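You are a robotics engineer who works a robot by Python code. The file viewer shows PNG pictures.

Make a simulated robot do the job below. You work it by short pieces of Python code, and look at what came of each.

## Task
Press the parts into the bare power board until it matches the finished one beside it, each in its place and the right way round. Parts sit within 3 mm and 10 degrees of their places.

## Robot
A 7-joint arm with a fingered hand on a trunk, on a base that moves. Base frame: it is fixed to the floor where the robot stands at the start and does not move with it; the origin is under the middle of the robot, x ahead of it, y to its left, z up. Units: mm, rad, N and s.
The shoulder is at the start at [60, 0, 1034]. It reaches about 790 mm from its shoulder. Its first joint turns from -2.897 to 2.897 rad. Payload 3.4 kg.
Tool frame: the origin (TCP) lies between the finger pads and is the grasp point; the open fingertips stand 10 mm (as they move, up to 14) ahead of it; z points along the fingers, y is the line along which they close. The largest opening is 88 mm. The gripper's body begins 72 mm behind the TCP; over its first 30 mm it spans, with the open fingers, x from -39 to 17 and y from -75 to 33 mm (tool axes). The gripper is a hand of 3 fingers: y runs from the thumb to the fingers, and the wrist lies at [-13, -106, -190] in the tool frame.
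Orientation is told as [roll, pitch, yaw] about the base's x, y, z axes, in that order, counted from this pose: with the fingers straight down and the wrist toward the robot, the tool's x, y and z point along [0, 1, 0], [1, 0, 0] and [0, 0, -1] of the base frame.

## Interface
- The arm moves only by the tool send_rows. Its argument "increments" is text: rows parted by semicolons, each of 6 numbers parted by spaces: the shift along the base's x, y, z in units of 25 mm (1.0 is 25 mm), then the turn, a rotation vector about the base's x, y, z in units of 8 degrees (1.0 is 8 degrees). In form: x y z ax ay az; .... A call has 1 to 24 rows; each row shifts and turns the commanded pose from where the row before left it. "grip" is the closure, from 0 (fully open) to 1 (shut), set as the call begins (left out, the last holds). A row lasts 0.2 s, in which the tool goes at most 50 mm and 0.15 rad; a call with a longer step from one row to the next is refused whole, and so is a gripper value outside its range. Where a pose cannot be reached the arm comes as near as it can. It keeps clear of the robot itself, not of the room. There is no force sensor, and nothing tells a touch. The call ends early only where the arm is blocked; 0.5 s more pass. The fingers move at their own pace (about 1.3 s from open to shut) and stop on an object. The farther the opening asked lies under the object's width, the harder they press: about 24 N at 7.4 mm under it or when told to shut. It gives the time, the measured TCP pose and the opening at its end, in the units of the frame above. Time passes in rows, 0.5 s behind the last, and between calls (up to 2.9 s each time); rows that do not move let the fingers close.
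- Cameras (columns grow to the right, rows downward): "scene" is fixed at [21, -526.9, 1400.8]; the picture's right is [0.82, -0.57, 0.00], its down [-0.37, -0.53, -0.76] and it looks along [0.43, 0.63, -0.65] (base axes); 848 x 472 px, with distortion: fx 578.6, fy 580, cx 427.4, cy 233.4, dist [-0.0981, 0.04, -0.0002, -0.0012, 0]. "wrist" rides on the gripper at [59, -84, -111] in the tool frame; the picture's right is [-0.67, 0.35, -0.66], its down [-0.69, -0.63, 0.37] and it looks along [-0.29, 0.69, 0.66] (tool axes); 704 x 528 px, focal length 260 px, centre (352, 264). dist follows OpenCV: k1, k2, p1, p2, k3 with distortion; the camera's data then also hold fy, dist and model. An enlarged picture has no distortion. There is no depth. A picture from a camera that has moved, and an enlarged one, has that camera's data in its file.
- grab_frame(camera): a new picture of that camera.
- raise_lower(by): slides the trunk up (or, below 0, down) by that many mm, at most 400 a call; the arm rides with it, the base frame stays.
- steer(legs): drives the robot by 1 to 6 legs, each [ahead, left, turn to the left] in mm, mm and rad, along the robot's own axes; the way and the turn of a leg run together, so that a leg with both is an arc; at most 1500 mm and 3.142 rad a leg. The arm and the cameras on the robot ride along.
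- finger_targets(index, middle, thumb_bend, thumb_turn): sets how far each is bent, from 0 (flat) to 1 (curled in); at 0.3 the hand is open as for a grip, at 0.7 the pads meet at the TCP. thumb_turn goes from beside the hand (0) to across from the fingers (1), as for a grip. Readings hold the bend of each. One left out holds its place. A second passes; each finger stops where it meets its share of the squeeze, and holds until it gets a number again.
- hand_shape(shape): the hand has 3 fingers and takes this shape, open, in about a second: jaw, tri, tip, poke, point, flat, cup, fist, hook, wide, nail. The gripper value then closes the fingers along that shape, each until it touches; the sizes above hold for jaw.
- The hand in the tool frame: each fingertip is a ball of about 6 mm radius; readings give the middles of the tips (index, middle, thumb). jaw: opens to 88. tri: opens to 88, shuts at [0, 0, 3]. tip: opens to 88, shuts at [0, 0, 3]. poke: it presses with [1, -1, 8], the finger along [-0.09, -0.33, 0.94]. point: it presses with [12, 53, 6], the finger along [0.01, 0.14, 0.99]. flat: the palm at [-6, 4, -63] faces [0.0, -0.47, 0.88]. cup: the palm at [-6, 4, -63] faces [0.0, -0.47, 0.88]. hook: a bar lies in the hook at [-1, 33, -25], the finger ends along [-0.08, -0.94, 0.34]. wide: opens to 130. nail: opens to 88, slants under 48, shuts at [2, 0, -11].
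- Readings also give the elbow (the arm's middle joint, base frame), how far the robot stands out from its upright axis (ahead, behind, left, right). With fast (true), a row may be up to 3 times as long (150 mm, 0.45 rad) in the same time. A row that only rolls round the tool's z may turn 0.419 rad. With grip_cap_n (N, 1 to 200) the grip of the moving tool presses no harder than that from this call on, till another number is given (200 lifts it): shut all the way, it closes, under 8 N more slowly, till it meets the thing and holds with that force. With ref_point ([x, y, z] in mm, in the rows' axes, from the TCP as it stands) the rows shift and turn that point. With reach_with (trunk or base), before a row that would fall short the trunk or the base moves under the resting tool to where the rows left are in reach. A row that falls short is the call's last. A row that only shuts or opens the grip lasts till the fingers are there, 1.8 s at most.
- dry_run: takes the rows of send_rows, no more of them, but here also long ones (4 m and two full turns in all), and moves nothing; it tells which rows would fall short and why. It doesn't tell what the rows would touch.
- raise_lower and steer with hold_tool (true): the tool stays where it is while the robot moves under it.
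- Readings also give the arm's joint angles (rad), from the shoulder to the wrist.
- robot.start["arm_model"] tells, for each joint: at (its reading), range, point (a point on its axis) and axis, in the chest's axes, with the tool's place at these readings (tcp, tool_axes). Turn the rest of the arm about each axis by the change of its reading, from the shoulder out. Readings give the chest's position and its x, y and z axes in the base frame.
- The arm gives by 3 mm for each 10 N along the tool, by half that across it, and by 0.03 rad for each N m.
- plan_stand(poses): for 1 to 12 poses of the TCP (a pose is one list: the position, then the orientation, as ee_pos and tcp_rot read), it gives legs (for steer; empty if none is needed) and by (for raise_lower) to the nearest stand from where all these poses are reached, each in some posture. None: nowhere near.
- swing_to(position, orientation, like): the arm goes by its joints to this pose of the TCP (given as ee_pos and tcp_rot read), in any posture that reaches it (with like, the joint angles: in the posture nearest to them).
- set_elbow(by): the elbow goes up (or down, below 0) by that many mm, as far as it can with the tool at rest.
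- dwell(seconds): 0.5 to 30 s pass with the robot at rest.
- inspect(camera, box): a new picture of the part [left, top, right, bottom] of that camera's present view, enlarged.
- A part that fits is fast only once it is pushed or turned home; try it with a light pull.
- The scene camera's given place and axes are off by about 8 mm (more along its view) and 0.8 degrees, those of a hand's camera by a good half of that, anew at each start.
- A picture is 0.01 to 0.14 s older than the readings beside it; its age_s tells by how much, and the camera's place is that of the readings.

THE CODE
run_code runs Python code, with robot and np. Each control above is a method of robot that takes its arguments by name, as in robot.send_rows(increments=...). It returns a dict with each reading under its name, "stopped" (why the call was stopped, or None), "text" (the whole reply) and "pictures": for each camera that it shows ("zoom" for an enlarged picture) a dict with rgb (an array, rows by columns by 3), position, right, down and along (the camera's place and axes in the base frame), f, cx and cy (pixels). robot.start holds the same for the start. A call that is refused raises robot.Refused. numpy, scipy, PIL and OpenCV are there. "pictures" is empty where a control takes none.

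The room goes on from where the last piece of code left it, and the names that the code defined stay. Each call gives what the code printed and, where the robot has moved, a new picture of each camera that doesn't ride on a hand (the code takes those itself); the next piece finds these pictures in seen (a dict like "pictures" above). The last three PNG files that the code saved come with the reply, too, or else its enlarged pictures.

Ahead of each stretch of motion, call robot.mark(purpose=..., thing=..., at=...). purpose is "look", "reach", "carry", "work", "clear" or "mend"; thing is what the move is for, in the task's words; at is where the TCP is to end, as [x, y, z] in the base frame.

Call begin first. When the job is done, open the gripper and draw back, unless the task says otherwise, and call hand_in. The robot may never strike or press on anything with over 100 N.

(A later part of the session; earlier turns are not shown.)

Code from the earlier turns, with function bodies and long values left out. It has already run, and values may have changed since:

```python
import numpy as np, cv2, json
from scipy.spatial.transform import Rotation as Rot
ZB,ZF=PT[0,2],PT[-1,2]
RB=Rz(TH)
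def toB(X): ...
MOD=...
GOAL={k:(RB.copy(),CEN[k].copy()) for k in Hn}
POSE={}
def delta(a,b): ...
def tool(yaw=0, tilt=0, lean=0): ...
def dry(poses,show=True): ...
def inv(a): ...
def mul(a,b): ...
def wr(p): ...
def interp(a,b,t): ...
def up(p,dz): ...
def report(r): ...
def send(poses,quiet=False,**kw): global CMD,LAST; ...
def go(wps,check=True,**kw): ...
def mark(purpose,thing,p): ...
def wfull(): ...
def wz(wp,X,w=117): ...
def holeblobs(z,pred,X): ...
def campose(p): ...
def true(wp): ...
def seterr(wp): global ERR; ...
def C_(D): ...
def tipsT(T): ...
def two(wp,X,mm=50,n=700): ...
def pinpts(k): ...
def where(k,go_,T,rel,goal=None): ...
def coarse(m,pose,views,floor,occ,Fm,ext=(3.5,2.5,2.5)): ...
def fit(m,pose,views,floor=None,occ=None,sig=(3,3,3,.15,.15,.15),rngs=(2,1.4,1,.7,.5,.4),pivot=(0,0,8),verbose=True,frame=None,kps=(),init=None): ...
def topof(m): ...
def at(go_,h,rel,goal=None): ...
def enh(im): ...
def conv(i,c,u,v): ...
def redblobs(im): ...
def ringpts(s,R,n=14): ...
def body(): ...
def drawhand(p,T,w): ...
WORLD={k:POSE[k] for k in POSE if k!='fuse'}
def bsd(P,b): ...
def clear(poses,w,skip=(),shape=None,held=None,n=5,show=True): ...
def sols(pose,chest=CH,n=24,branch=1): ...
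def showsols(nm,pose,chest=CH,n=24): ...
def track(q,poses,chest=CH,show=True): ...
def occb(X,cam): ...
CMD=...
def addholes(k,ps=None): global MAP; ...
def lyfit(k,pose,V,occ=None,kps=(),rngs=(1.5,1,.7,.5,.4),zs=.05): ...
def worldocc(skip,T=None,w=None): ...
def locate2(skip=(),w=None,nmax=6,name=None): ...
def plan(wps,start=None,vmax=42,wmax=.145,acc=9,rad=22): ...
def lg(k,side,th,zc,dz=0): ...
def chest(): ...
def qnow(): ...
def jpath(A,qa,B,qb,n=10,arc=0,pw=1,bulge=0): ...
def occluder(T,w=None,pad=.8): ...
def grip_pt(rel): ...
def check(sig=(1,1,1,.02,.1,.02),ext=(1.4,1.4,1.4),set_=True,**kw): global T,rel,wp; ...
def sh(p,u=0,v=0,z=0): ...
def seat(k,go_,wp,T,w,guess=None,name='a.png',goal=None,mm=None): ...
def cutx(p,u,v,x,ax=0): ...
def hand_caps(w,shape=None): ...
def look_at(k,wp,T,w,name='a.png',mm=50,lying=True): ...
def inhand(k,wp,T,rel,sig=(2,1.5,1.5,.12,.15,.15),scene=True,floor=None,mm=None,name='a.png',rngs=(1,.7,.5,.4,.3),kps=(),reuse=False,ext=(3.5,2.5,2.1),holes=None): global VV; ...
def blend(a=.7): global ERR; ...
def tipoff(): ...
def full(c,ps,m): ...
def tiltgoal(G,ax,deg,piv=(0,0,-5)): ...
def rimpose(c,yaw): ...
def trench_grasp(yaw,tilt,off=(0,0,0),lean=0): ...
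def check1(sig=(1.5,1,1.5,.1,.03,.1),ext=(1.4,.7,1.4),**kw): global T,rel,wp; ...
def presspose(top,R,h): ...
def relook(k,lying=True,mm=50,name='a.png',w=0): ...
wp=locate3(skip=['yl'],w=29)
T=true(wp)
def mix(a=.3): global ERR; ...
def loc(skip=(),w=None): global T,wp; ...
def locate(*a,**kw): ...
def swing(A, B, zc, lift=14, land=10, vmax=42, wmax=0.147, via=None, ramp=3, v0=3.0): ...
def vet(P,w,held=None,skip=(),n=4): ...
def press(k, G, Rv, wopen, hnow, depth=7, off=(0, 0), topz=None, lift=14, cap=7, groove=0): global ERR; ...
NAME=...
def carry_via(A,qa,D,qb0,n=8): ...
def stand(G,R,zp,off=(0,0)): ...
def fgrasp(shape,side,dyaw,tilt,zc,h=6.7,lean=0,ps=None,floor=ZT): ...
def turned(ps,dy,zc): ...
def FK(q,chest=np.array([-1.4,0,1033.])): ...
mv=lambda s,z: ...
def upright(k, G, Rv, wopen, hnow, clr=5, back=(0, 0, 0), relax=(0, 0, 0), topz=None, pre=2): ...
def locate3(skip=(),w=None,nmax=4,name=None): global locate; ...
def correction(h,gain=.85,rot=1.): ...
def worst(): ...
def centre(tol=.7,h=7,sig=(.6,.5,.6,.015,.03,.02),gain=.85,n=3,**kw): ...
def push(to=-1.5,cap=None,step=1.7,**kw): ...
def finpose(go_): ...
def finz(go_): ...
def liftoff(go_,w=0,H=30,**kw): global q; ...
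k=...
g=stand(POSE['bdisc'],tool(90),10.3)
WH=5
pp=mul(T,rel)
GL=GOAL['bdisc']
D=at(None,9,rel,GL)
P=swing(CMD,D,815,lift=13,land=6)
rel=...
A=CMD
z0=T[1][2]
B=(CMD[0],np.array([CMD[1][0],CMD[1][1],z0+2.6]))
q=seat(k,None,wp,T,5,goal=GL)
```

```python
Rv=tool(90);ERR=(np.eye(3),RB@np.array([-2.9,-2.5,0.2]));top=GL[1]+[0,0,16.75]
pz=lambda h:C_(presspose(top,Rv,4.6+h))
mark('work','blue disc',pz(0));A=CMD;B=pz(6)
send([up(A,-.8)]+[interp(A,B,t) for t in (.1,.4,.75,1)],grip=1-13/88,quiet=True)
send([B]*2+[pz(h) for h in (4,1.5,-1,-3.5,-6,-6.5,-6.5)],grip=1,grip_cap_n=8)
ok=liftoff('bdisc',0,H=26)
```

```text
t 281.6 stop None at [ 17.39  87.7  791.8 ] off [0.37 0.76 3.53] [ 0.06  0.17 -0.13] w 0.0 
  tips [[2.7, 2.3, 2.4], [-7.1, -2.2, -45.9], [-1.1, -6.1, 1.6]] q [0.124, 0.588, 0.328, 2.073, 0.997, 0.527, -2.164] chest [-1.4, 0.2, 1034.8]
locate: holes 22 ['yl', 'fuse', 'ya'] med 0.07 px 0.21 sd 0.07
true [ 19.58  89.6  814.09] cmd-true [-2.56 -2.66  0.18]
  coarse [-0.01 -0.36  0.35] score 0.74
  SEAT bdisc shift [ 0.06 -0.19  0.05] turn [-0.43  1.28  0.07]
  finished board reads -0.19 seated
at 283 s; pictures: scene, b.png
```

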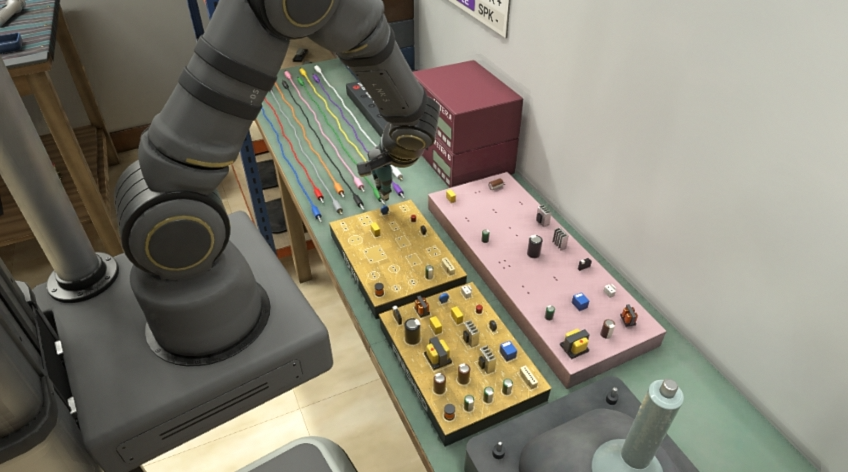

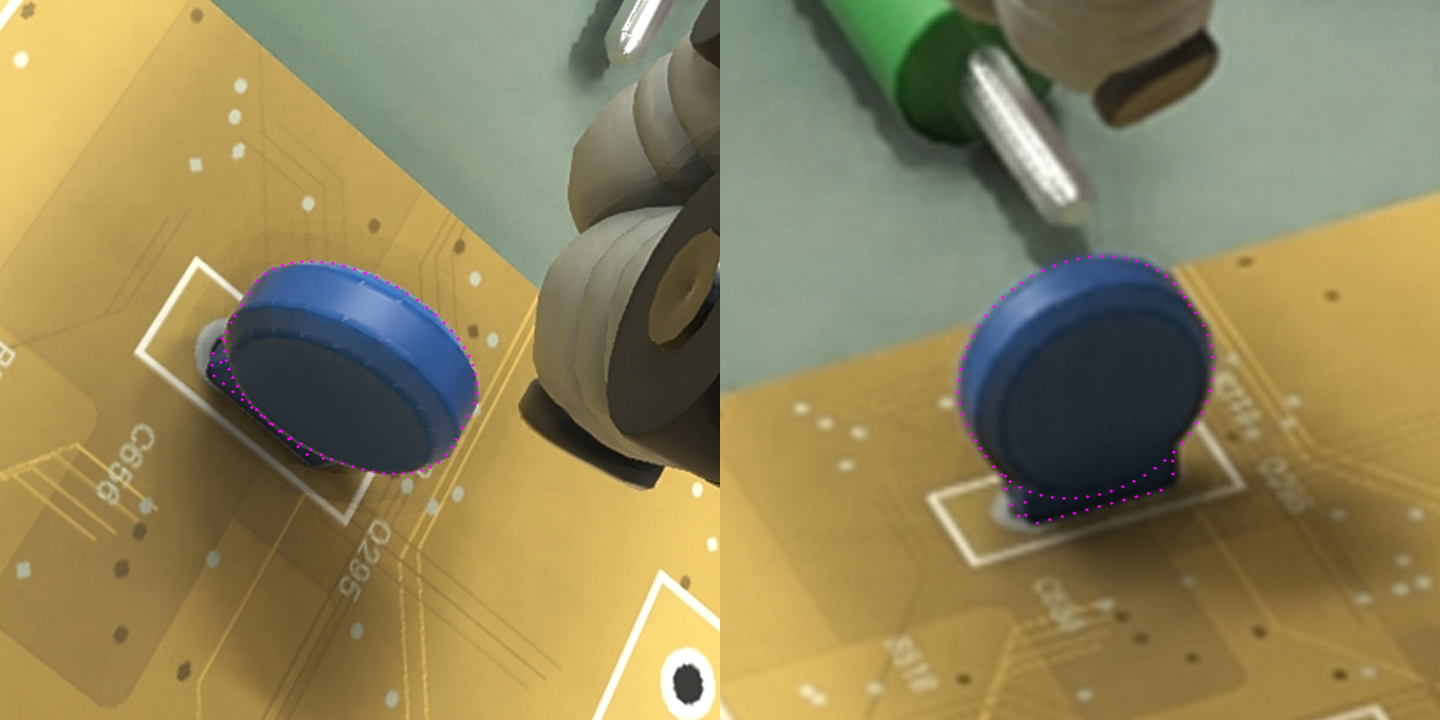

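```python
addholes('bdisc');print(MOD['wcon'])
k='wcon';m=MOD[k];Gp=sh(POSE[k],1,0,0);g=stand(Gp,tool(0),8.3);ERR=(np.eye(3),RB@np.array([-1.8,-2.2,0.3]))
clear(g,21,skip=[k]);clear(stand(sh(GOAL[k],1,0,0),tool(0),8.3),19)
P=swing(CMD,C_(up(g,15)),836,lift=0,land=12)
if vet(P,21):
    mark('reach','white connector',g);r=send(P,grip=1-21/88,grip_cap_n=8)
    loc([k],21);q=look_at(k,wp,T,21,mm=56,lying=False)
```

```text
holes added bdisc [[199.19, 70.95], [191.53, 70.93]]
[{'t': 'box', 'lo': array([-4.5, -8. ,  0. ]), 'hi': array([ 4.5,  8. , 11. ]), 'r': 0.5, 'draw': True}, {'t': 'box', 'lo': array([ 4.5, -5. ,  3. ]), 'hi': array([ 6.5,  5. , 14.2]), 'r': 0.3, 'draw': True}, {'t': 'cyl', 'c': array([ 0.,  4., -6.]), 'ax': array([0., 0., 1.]), 'R': 0.6, 'h': 6.0, 'r': 0.0, 'pin': True, 'draw': True}, {'t': 'cyl', 'c': array([ 0., -4., -6.]), 'ax': array([0., 0., 1.]), 'R': 0.6, 'h': 6.0, 'r': 0.0, 'pin': True, 'draw': True}]
  clear [('foam', (1.7, 'f', 0)), ('relay', (17.7, 'f', 0)), ('wall', (33.6, 'f', 0)), ('choke', (35.7, 'f', 0)), ('bench', (36.6, 'f', 0))]
  clear [('board', (1.7, 'f', 0)), ('bdisc', (5.0, 'f', 0)), ('foam', (27.7, 'f', 0)), ('fuse', (28.7, 'f', 0)), ('bench', (31.7, 'f', 0))]
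  clear [('wcon', (7.1, 'f', 16)), ('foam', (17.0, 'f', 16)), ('big', (20.6, 'f', 8)), ('relay', (23.8, 'f', 16))]
   end [ 0.29  0.83 -0.19  1.53  1.1   0.3  -1.21] margins [2.5  1.23 2.26 0.45 1.72 1.41 0.94] err 0.0 maxstep 0.16
  rows 17 max step 36.6 0.143 ok
t 287.3 stop None at [ 251.42 -241.68  800.6 ] off [ 1.97  0.55 -1.11] [ 0.06  0.11 -0.08] w 21.4 
  tips [[-0.3, 17.4, 2.7], [-6.9, -2.5, -40.5], [0.3, -16.5, 2.1]] q [0.269, 0.845, -0.209, 1.515, 1.1, 0.312, -1.187] chest [-0.2, -0.3, 1034.2]
locate: few holes 2
locate: holes 0 ['relay', 'bra', 'rect', 'choke'] med 0.09 px None sd 0.32
true [ 251.54 -240.86  799.91] cmd-true [-2.09 -1.36  1.8 ]
  fit shift [-0.09  0.02 -0.03] turn [-0.8 -1.1 -0.4] med 0.07 n 240 sd [0.07 0.06 0.1 ] [0.56 0.63 0.54] kp []
at 287 s; pictures: scene, a.png
```

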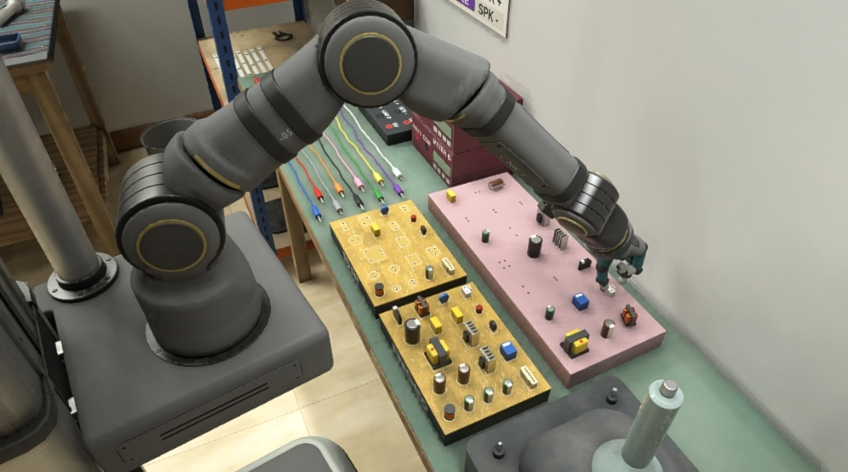

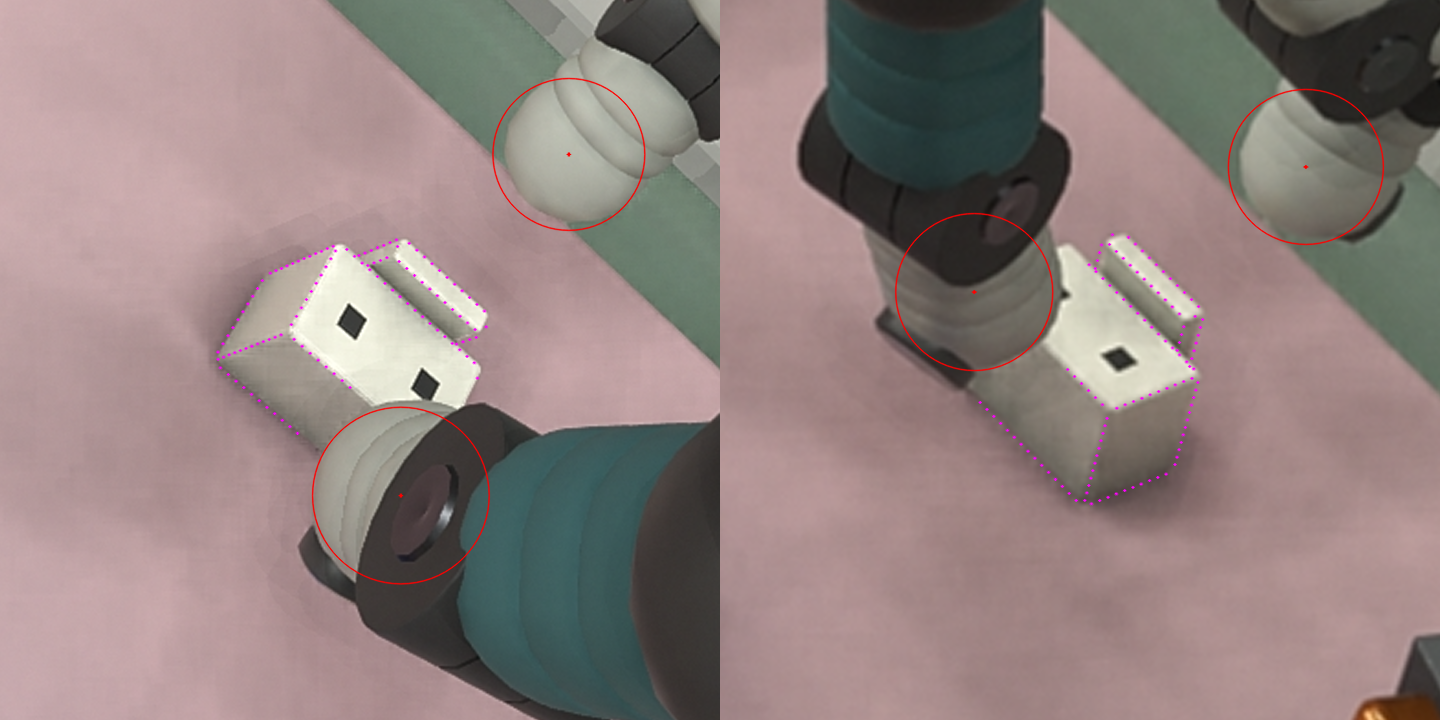

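```python
def vet(P,w,held=None,skip=(),n=4,need=4):
    o=clear(P,w,held=held,skip=skip,n=12,show=False);print('  clear',o[:n]);Q=track(qnow(),P,chest());t=dry(P if len(P)<=24 else P[1::2]+[P[-1]],False)['text'];ok='every row is in reach' in t
    D_=np.array([delta(a,b) for a,b in zip([CMD]+P,P)]);print('  rows',len(P),'max step',(np.linalg.norm(D_[:,:3],axis=1).max()*25).round(1),np.radians(np.linalg.norm(D_[:,3:],axis=1).max()*8).round(3),'ok' if ok else t)
    mid=clear(P[3:-3],w,held=held,skip=tuple(skip)+('foam','board'),n=1,show=False) if len(P)>8 else [('',(99,))]
    if mid[0][1][0]<need: print('  too close on the way',mid);ok=False
    return ok
def pick(g,cap,w,rows=3,a=.5,floor=ZF,sig=(.7,.7,.4,.06,.03,.04),**kw):
    global rel,WH,pp
    mix(a);go([(C_(g),6)]);send([CMD]*rows,grip=1,grip_cap_n=cap)
    WH=w;WORLD.pop(k);loc();o=(T[1]-g[1])@g[0];print('  off',o)
    rel=inhand(k,wp,T,mul(inv(T),POSE[k]),sig=sig,ext=(.7,1.05,.35),floor=floor,name='b.png',**kw);grip_pt(rel);pp=mul(T,rel);print('  ',toB(pp[1]),np.degrees(Rot.from_matrix(POSE[k][0].T@pp[0]).as_rotvec()));return np.abs(o).max()<2.8
def carry(zc,E=(-1.8,-2.4,.3),via=None,h=9,lift=13,land=8,sig=(1,1,1,.08,.08,.08),**kw):
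    global ERR,D,P
    ERR=(np.eye(3),RB@np.array(E));D=at(None,h,rel,GL);P=swing(CMD,D,zc,lift=lift,land=land,via=via)
    if not vet(P,WH,(k,rel),need=6): return False
    mark('carry',NAME[k],D);send(P);check(sig=sig,**kw);print(tipoff());return True
GL=GOAL['wcon']
if pick(g,8,10): carry(838,land=14)
```

```text
t 288.8 stop None at [ 253.13 -240.3   787.4 ] off [ 3.38  1.26 -0.06] [ 0.   -0.02 -0.2 ] w 21.4 
  tips [[-0.3, 17.4, 2.7], [-6.9, -2.5, -40.5], [0.3, -16.5, 2.1]] q [0.311, 0.867, -0.15, 1.517, 1.136, 0.267, -1.255] chest [-0.2, -0.3, 1034.2]
t 290.4 stop None at [ 253.22 -240.19  787.1 ] off [ 3.46  1.37 -0.36] [ 0.   -0.02 -0.2 ] w 6.5 
  tips [[0.8, 8.0, 4.3], [-7.2, -3.3, -45.9], [-0.1, -9.8, 2.0]] q [0.311, 0.869, -0.148, 1.517, 1.136, 0.267, -1.257] chest [-0.2, -0.3, 1034.2]
locate: few holes 2
locate: holes 0 ['relay', 'bra', 'rect', 'choke'] med 0.09 px None sd 0.3
true [ 251.58 -239.82  786.82] cmd-true [-1.82 -1.73  0.64]
  off [ 0.2   0.33 -0.41]
  coarse [ 0. -0.  0.] score 0.55
  fit shift [ 0.12 -0.05 -0.26] turn [-0.72 -1.02 -3.61] med 0.06 n 213 sd [0.06 0.08 0.1 ] [1.01 0.6  0.57] kp []
  pinch point in the part [1.38 0.08 8.45]
   [ 250.32 -239.44  775.66] [-1.04 -0.71  3.61]
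  clear [('foam', (-3.6, 'p', 0)), ('board', (2.7, 'p', 18)), ('bdisc', (12.4, 'f', 18)), ('big', (14.2, 'p', 7))]
   end [-1.43  0.81 -0.95  2.18  1.41  0.11 -0.37] margins [1.34 1.2  1.45 0.35 1.35 1.71 1.74] err 0.0 maxstep 0.56
  rows 19 max step 38.0 0.007 ok
t 294.9 stop None at [ 57.34  87.81 790.6 ] off [ 1.56  2.36 -0.35] [ 0.21 -0.29 -0.1 ] w 6.1 
  tips [[0.8, 8.0, 4.3], [-6.2, -2.5, -49.7], [1.2, -9.3, 1.6]] q [-0.937, 0.552, -0.414, 2.171, 1.583, -0.241, -0.782] chest [-0.7, 1.3, 1033.5]
locate: holes 14 ['bdisc', 'ntc', 'ya', 'brl'] med 0.11 px 0.43 sd 0.07
true [ 57.3   89.27 790.81] cmd-true [-1.52 -3.82  0.15] [-0.35  0.06  0.14] meas-true [ 0.04 -1.46 -0.21]
  coarse [ 0.35 -0.35  0.  ] score 0.62
  fit shift [ 0.31 -0.27  0.09] turn [2.49 0.05 2.86] med 0.08 n 235 sd [0.07 0.06 0.1 ] [0.66 0.72 0.53] kp []
  pinch point in the part [ 1.65 -0.23  8.54]
  part from goal: shift [-0.89  1.92  9.14] turn [ 0.54  2.48 -2.96] pin tips off [[-0.94, 1.98, 9.18], [-1.35, 1.99, 9.11]]
[-1.15  1.99  9.15]
at 295 s; pictures: scene, b.png, a.png
```

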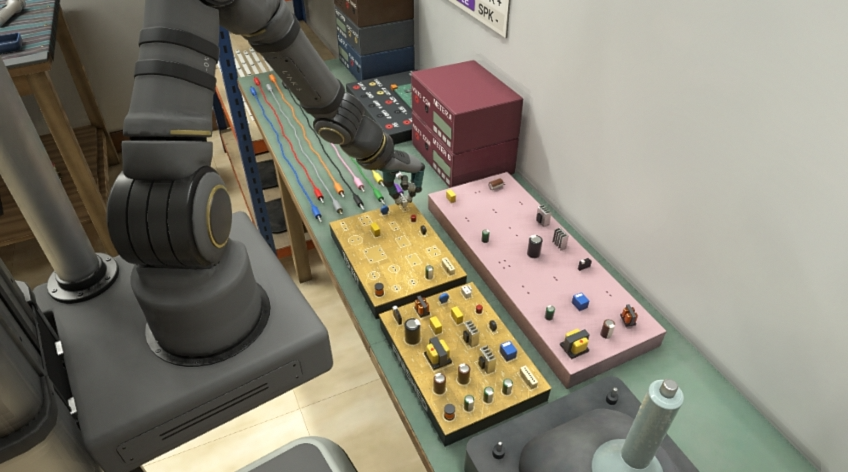

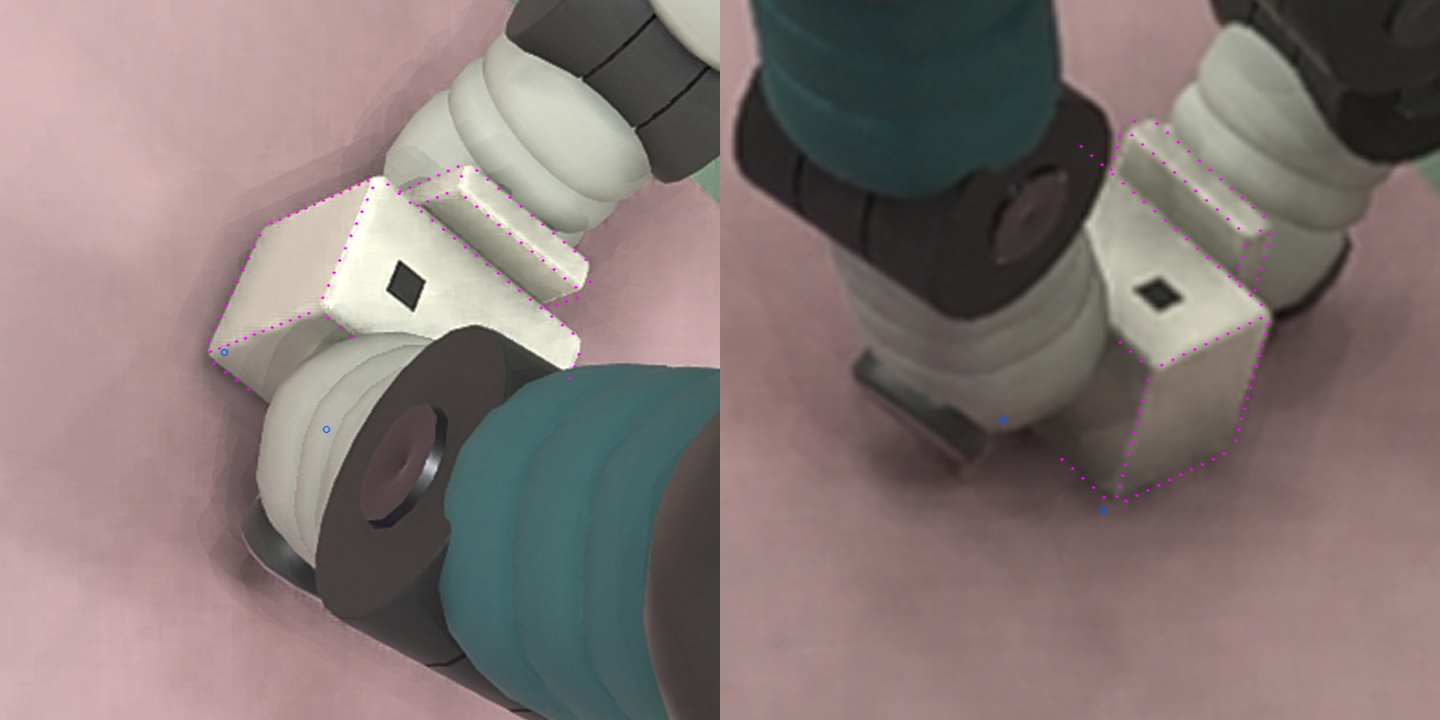

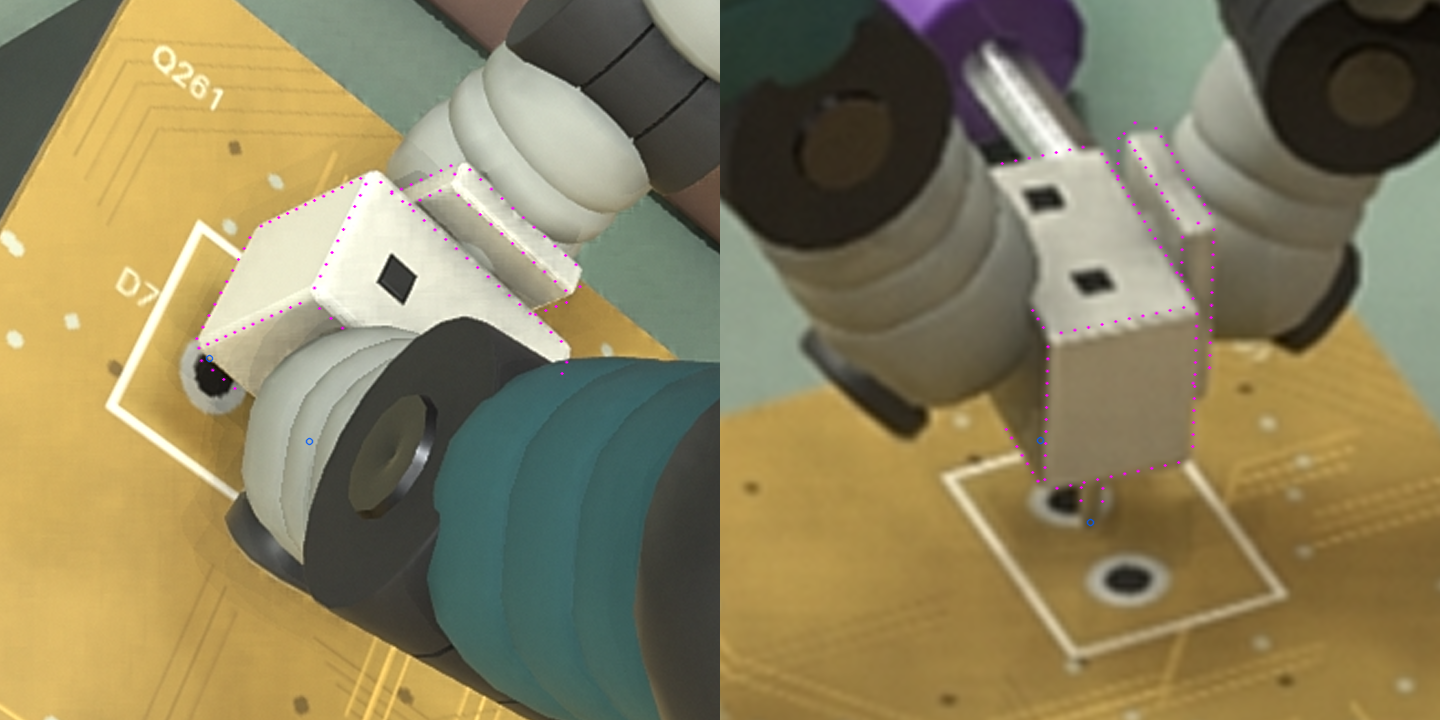

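```python
o=centre()
if worst()<.8: d=push(-2.2)
```

```text
locate: holes 12 ['bdisc', 'ntc', 'ya', 'brl'] med 0.12 px 0.36 sd 0.11
true [ 57.48  87.98 788.17] cmd-true [-1.42 -3.95  0.73] [-0.05  0.01  0.13] meas-true [-0.89 -0.58  1.23]
  fit shift [-0.09  0.12 -0.39] turn [-0.37 -1.14 -0.62] med 0.06 n 238 sd [0.06 0.05 0.08] [0.53 0.57 0.44] kp []
  pinch point in the part [ 1.54 -0.13  8.15]
  part from goal: shift [-0.13  0.09  6.8 ] turn [-1.47 -0.33  0.57] pin tips off [[-0.13, -0.07, 6.7], [-0.05, -0.06, 6.9]]
   tips [-0.09 -0.07  6.8 ] worst 0.15
t 297.1 stop None at [ 56.91  86.02 781.4 ] off [0.8  1.97 1.5 ] [ 0.04 -0.24  0.03] w 6.2 
  tips [[0.8, 8.0, 4.3], [-6.2, -2.5, -49.7], [1.2, -9.3, 1.6]] q [-0.956, 0.592, -0.424, 2.197, 1.19, -0.264, -0.414] chest [-0.9, 1.2, 1033.9]
locate: holes 12 ['bdisc', 'ntc', 'ya', 'brl'] med 0.12 px 0.36 sd 0.1
true [ 57.42  87.32 780.75] cmd-true [-1.31 -3.27 -0.85]
  coarse [ 0.   0.  -0.7] score 0.73
  fit shift [ 0.06  0.15 -0.72] turn [-0.65  1.71  0.72] med 0.08 n 234 sd [0.07 0.06 0.1 ] [0.76 0.65 0.52] kp []
  pinch point in the part [ 1.4  -0.18  7.43]
  part from goal: shift [ 0.07 -0.25  0.07] turn [ 0.24 -1.21  0.02] pin tips off [[0.2, -0.23, 0.09], [0.2, -0.23, 0.06]]
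[ 0.2  -0.23  0.07]
at 297 s; pictures: scene, b.png, a.png
```

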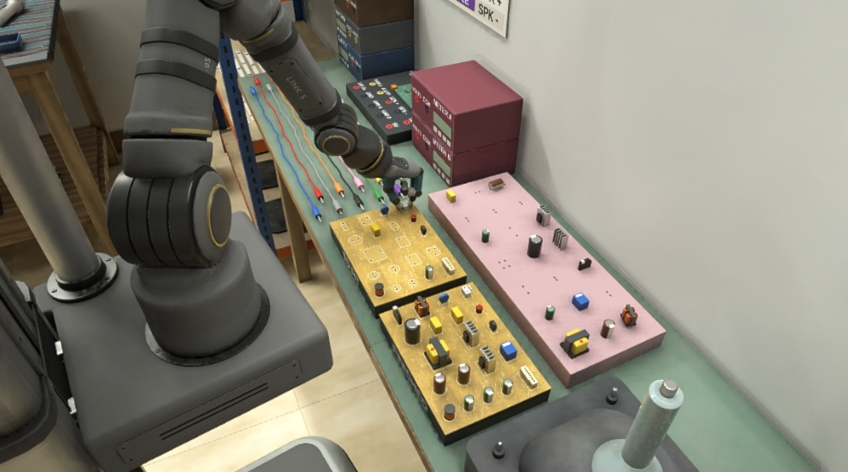

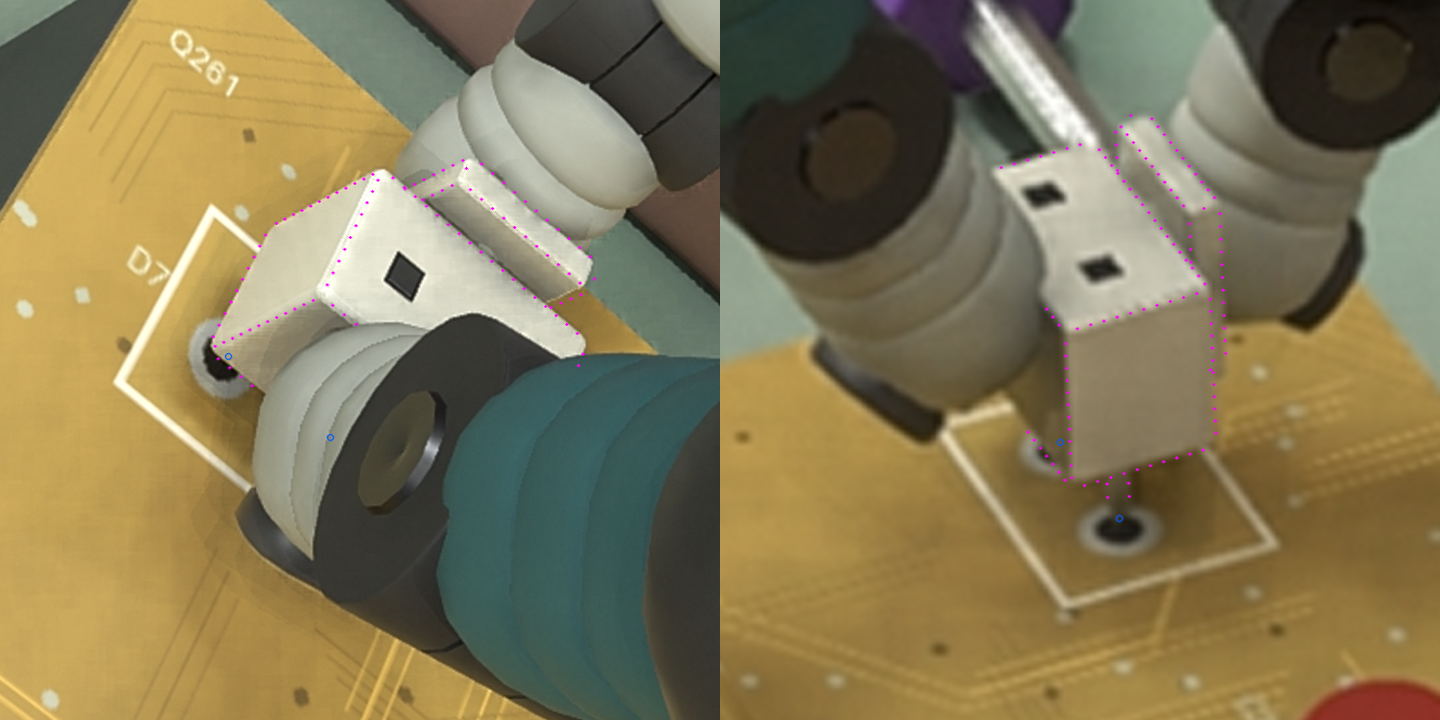

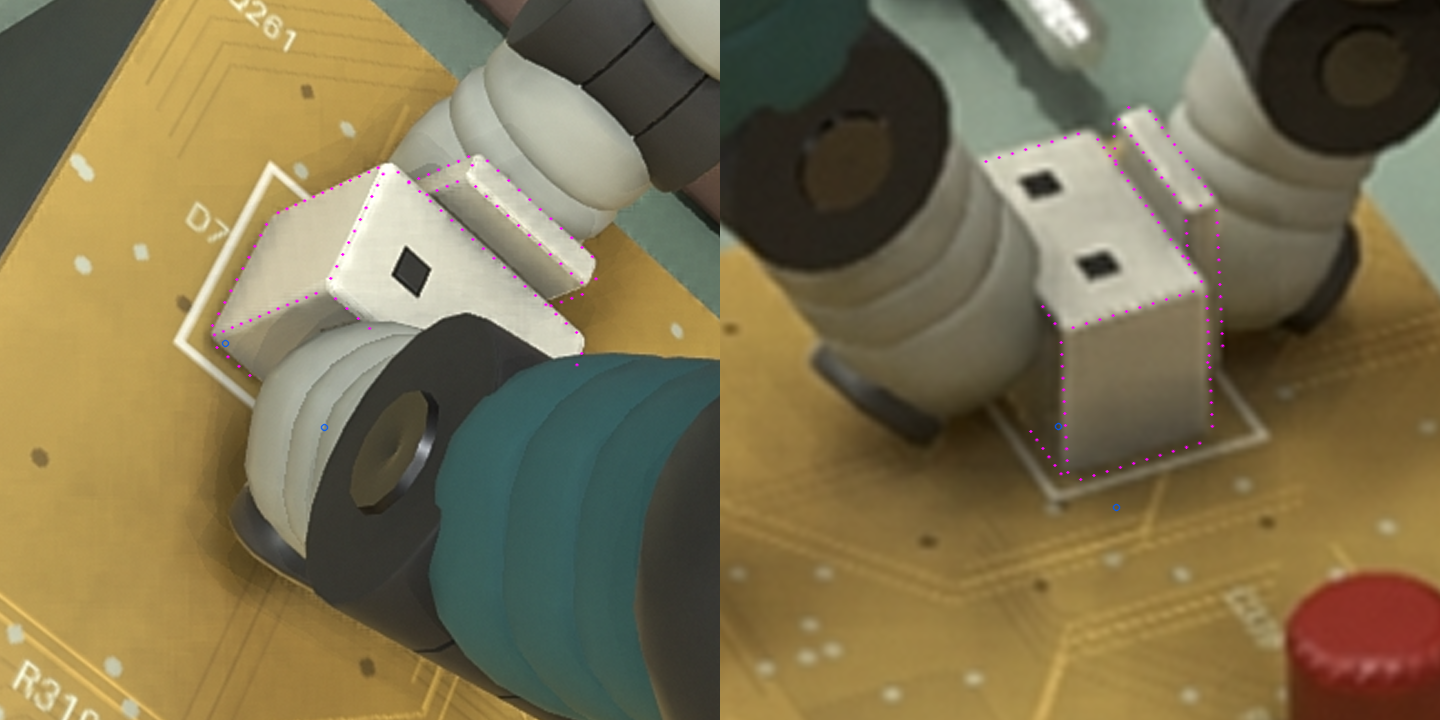

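```python
WORLD['wcon']=GL
def rolled(ps,s,R_):
    ax=ps[0][:,2].copy();ax[2]=0;ax/=np.linalg.norm(ax);d=np.cross(ax,[0,0,1.]);dR=Rot.from_rotvec(np.cross([0,0,1.],d)*s/R_).as_matrix();return dR@ps[0],ps[1]+d*s
for s_ in (3,4.5,6,8):
    ps=rolled(POSE['brl'],s_,8);g=fgrasp('tip',1,0,42,15,h=7.8,ps=ps,floor=ZF);print(s_,(ps[1]-POSE['brl'][1])@RB,clear(g,22+2*s_,skip=['brl'],n=3,show=False));r_=mul(inv(g),ps)
    for go_ in ('br2','br1'):
        D=mul(up(GOAL[go_],1),inv(r_));print('    ',go_,(D[0][:,2]@RB).round(2),wr(D).round(),'d',np.linalg.norm(wr(D)-[60,0,1034]).round(),clear(D,24,skip=['brl'],n=3,show=False))
    if s_==6: showsols('pick',g);showsols('ins',D)
Rv=tool(90);ERR=(np.eye(3),RB@np.array([-1.8,-3,0.3]))
P=upright('wcon',sh(GL,-.8,0,0),Rv,19,3.2,clr=3,relax=(0,0,1),pre=1)
P=[P[0],up(P[0],4),up(P[0],10)]+[(p[0],np.r_[p[1][:2],max(p[1][2],P[0][1][2]+14)]) for p in P[1:]]
vet(P,19,need=1)
```

```text
3 [-0.46  2.96  0.  ] [('foam', (1.5, 'f', 0)), ('meter', (18.5, 'f', 0)), ('ga', (22.1, 'b', 0))]
     br2 [ 0.7 -0.1 -0.7] [240. 186. 912.] d 285.0 [('board', (9.1, 'f', 0)), ('ind', (10.5, 'f', 0)), ('gl', (37.1, 'f', 0))]
     br1 [ 0.7 -0.1 -0.7] [205. 191. 912.] d 269.0 [('ind', (6.2, 'f', 0)), ('board', (9.1, 'f', 0)), ('platform', (16.8, 'b', 0))]
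4.5 [-0.69  4.45  0.  ] [('foam', (1.5, 'f', 0)), ('meter', (15.9, 'f', 0)), ('ga', (23.7, 'b', 0))]
     br2 [ 0.68 -0.23 -0.7 ] [268. 204. 912.] d 315.0 [('board', (9.1, 'f', 0)), ('ind', (12.7, 'f', 0)), ('bench', (39.1, 'f', 0))]
     br1 [ 0.68 -0.23 -0.7 ] [233. 209. 912.] d 298.0 [('ind', (8.5, 'f', 0)), ('board', (9.1, 'f', 0)), ('bench', (39.1, 'f', 0))]
6 [-0.92  5.93  0.  ] [('foam', (1.5, 'f', 0)), ('meter', (13.4, 'f', 0)), ('ga', (25.3, 'b', 0))]
     br2 [ 0.63 -0.35 -0.7 ] [298. 216. 911.] d 345.0 [('board', (9.1, 'f', 0)), ('ind', (16.9, 'f', 0)), ('bench', (39.1, 'f', 0))]
     br1 [ 0.63 -0.35 -0.7 ] [264. 222. 911.] d 325.0 [('board', (9.1, 'f', 0)), ('ind', (11.2, 'f', 0)), ('bench', (39.1, 'f', 0))]
pick wrist [489.  21. 935.] d 441.0
     [0.35 0.98 0.5  1.64 1.57 0.33 2.84] margin 0.16 elbow [ 284.  -65. 1155.]
     [ 0.04  0.9   0.11  1.64 -1.37 -0.55 -0.25] margin 0.93 elbow [ 285.   -6. 1170.]
ins wrist [264. 222. 911.] d 325.0
     [-0.98  0.73 -0.15  2.19 -0.65  1.08 -2.36] margin 0.38 elbow [ 176.  162. 1205.]
     [-0.71  0.73  0.11  2.19  2.33 -1.19  0.91] margin 0.38 elbow [ 208.  133. 1205.]
8 [-1.23  7.91  0.  ] [('foam', (1.5, 'f', 0)), ('meter', (10.0, 'f', 0)), ('ga', (27.4, 'b', 0))]
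     br2 [ 0.52 -0.5  -0.69] [342. 224. 910.] d 381.0 [('board', (9.1, 'f', 0)), ('ind', (20.0, 'f', 0)), ('yl', (37.1, 'f', 0))]
     br1 [ 0.52 -0.5  -0.69] [308. 230. 910.] d 360.0 [('board', (9.1, 'f', 0)), ('ind', (14.5, 'f', 0)), ('bench', (39.1, 'f', 0))]
  clear [('board', (0.6, 'f', 0)), ('wcon', (2.4, 'f', 0)), ('bdisc', (3.7, 'f', 0)), ('fuse', (16.7, 'f', 15))]
   end [ 0.86  1.26  1.25  1.93 -0.92  0.62 -0.73] margins [1.87 0.8  1.31 0.3  1.6  1.38 2.27] err 0.0 maxstep 0.34
  rows 16 max step 6.0 0.132 ok
at 297 s; pictures: scene
```

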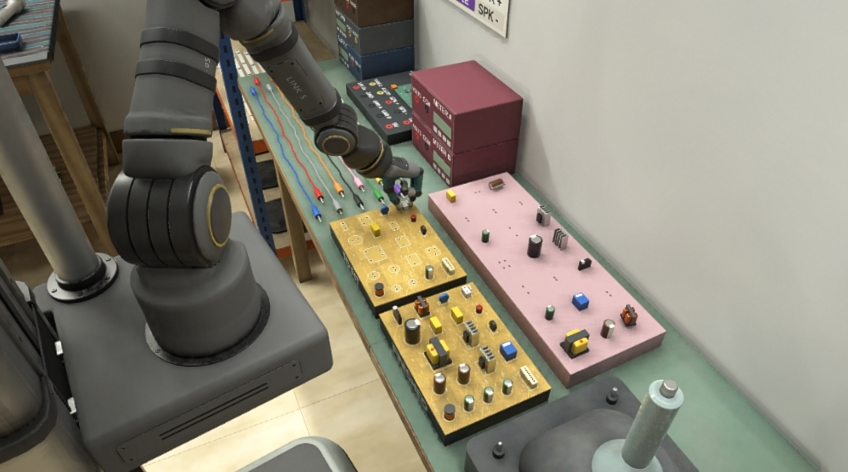

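```python
Rv=tool(0);ERR=(np.eye(3),RB@np.array([-1.4,-3.4,0.2]))
TH=np.array([0.2,-15.6,2.6]);top=GL[1]+RB@np.array([-.8,0,11.])
pz=lambda h:C_((Rv,top+[0,0,6.3+h]-Rv@TH))
A=CMD;B=pz(5);clear(pz(0),19,skip=['wcon']);mark('work','white connector',pz(0))
P=[up(A,1),up(A,4),up(A,10),up(interp(A,B,.2),12),up(interp(A,B,.7),5),B]+[pz(h) for h in (2.5,0,-2.5,-5,-7,-7)]
clear(P[:6],19)
r=send(P,grip=1-19/88);loc([k],19);print((T[1]+T[0]@TH-top)@RB)
ok=liftoff('wcon',19,H=28)
```

```text
clear [('board', (10.8, 'f', 0)), ('bdisc', (20.4, 'f', 0)), ('foam', (23.0, 'f', 0)), ('fuse', (24.3, 'f', 0)), ('ya', (35.4, 'f', 0))]
  clear [('board', (0.6, 'f', 0)), ('wcon', (2.4, 'f', 0)), ('bdisc', (3.7, 'f', 0)), ('fuse', (25.8, 'f', 1)), ('foam', (26.1, 'f', 5))]
t 300.0 stop None at [ 68.86  85.95 790.1 ] off [-0.76  1.04  6.48] [ 0.57  0.29 -0.2 ] w 19.7 
  tips [[0.3, 15.7, 2.3], [-8.0, -2.8, -39.4], [1.9, -14.7, 2.9]] q [-1.028, 0.62, -0.564, 2.138, 1.421, -0.115, -0.656] chest [-1.2, 1.2, 1035.0]
locate: holes 9 ['bdisc', 'ntc', 'brl'] med 0.11 px 0.39 sd 0.13
true [ 69.72  86.83 789.84] cmd-true [-0.1  -1.92 -6.22]
[-1.32 -1.43  5.82]
locate: holes 23 ['bdisc', 'fuse', 'ntc', 'bcon'] med 0.07 px 0.32 sd 0.09
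true [ 70.83  88.13 810.7 ] cmd-true [-1.21 -3.21  0.92]
  coarse [-0.36 -0.01 -0.35] score 0.73
  SEAT wcon shift [-0.23 -0.08 -0.13] turn [ 0.33 -0.18  0.75]
  finished board reads -0.1 seated
at 302 s; pictures: scene, b.png
```

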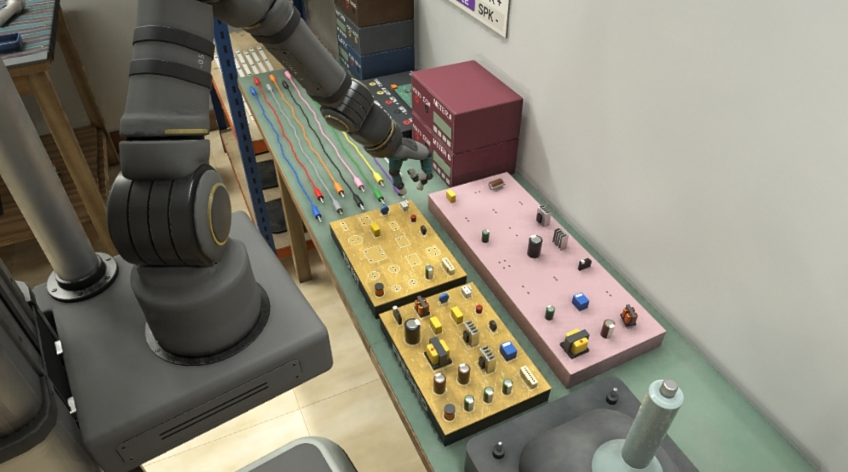

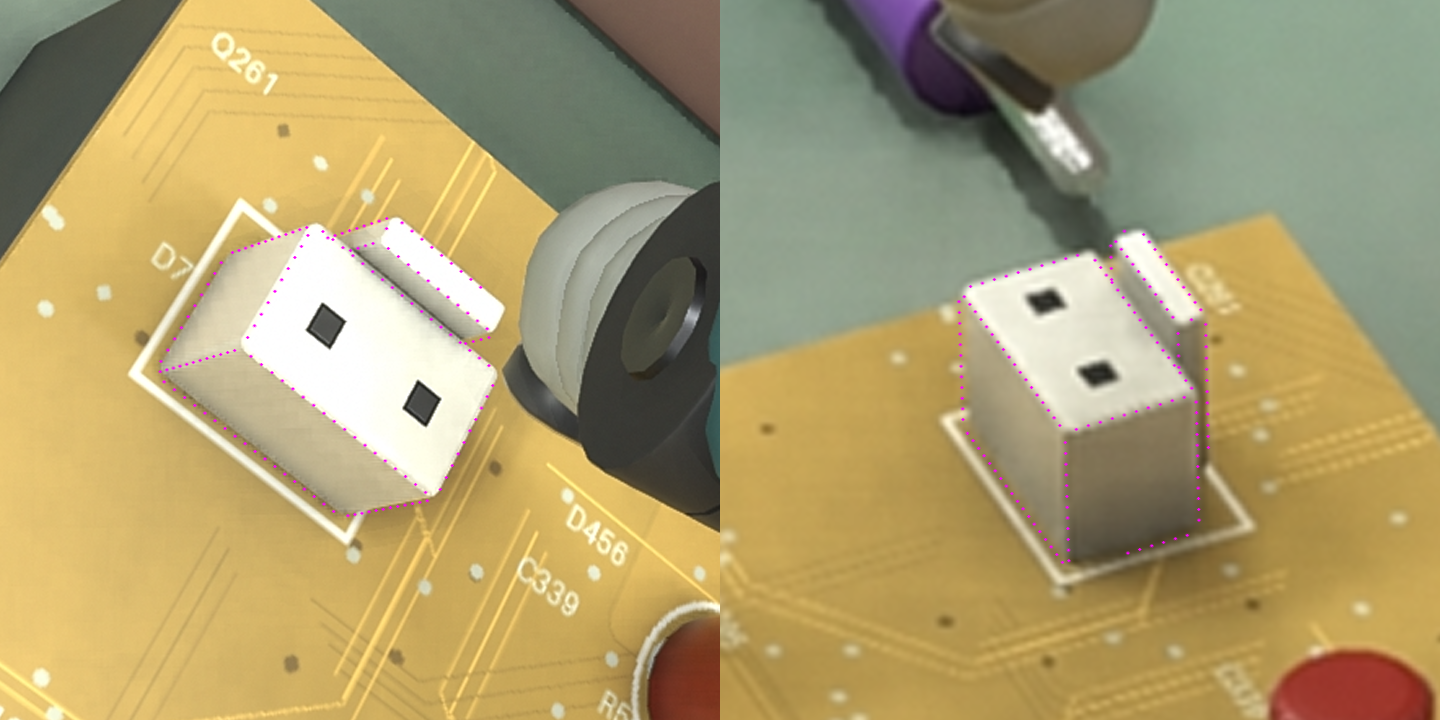

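```python
addholes('wcon');k='brl';m=MOD['br'];ERR=(np.eye(3),RB@np.array([-1.9,-2.2,0.3]))
ps=rolled(POSE[k],4.5,8);g=fgrasp('tip',1,0,42,15,h=7.8,ps=ps,floor=ZF);H=C_(up(g,18))
via,qb=carry_via(CMD,qnow(),H,[.04,.9,.11,1.64,-1.37,-.55,-.25])
for v_ in (via,None):
    P=swing(CMD,H,822,lift=0,land=6,via=v_);print(vet(P,32))
```

```text
holes added wcon [[250.36, -235.16], [250.34, -243.2]]
  clear [('meter', (7.9, 'f', 9)), ('brl', (10.6, 'f', 17)), ('ya', (18.2, 'f', 7)), ('foam', (19.8, 'f', 17))]
   end [-0.05  0.84 -0.02  1.67 -1.37 -0.63 -0.17] margins [1.81 1.22 1.97 0.41 1.09 1.38 1.87] err 0.0 maxstep 0.3
  rows 18 max step 12.1 0.143 ok
True
  clear [('meter', (10.1, 'f', 9)), ('brl', (10.6, 'f', 17)), ('ya', (17.9, 'f', 7)), ('foam', (19.8, 'f', 17))]
   end [ 0.2   0.86  0.29  1.67 -1.51 -0.47 -0.21] margins [1.81 1.2  1.97 0.4  1.13 1.54 1.91] err 0.0 maxstep 0.42
  rows 18 max step 12.1 0.139 ok
True
at 302 s; pictures: scene, 1947_zoom.png
```

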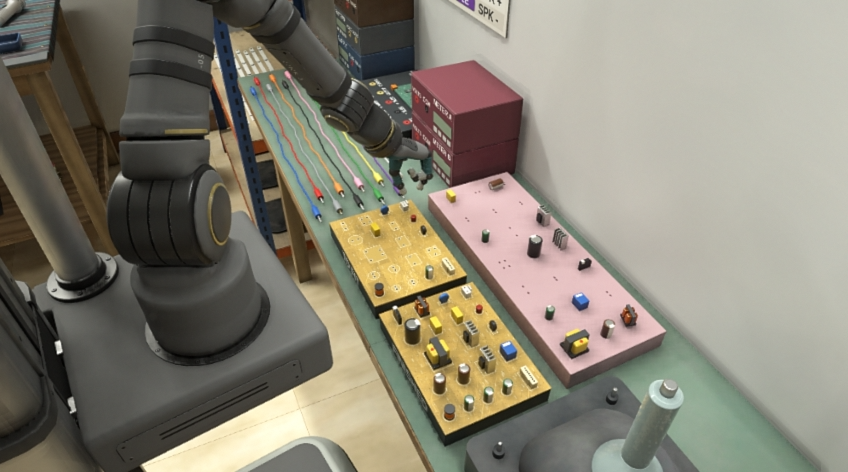

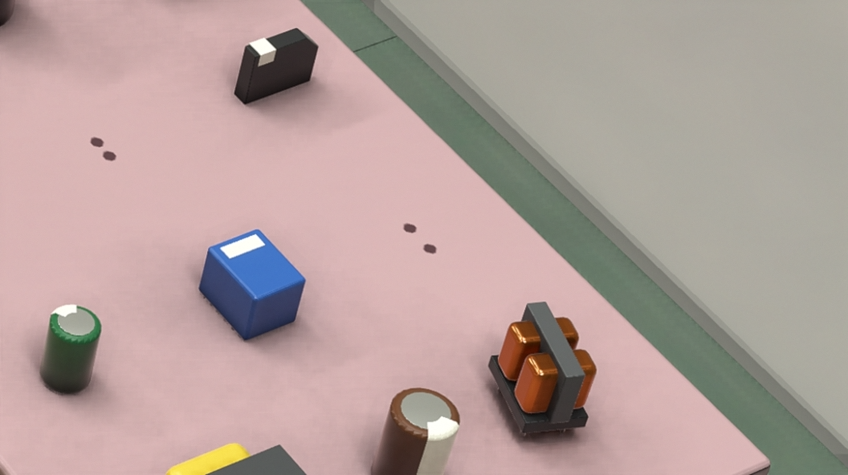

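```python
P=swing(CMD,H,824,lift=0,land=6,via=via);n=len(P)
P=[sh(p,0,-14*np.sin(np.pi*min(1,(i+1)/(n-2))),0) for i,p in enumerate(P)]
if vet(P,32):
    mark('reach','brown capacitor',g);r=send(P,grip=1-32/88,grip_cap_n=6)
    loc([k],32);q=look_at(k,wp,T,32,mm=70)
```

```text
clear [('brl', (10.6, 'f', 17)), ('meter', (17.8, 'f', 15)), ('foam', (19.8, 'f', 17)), ('ya', (23.3, 'f', 7))]
   end [-0.07  0.84 -0.04  1.67 -1.36 -0.64 -0.17] margins [1.83 1.22 1.98 0.4  1.09 1.37 1.87] err 0.0 maxstep 0.33
  rows 18 max step 13.1 0.143 ok
t 305.6 stop None at [226.79  71.74 803.2 ] off [ 1.15  1.72 -0.79] [-0.19  0.15 -0.22] w 31.6 
  tips [[0.0, 22.5, 3.3], [-8.0, -2.8, -39.4], [0.2, -22.5, 2.7]] q [-0.058, 0.836, -0.021, 1.669, -1.375, -0.618, -0.161] chest [0.4, 1.0, 1034.5]
locate: holes 6 ['ya'] med 0.07 px 0.03 sd 0.08
true [227.73  72.13 805.06] cmd-true [-2.09 -2.11 -1.08]
  fit shift [-0.77 -0.44 -0.43] turn [-0.67  0.71  0.45] med 0.05 n 289 sd [0.2  0.15 0.14] [0.45 0.4  0.45] kp []
  brl [245.07  70.44 782.99] axis [-0.99 -0.16  0.04] y [ 0.15 -0.96 -0.25]
at 306 s; pictures: scene, a.png
```

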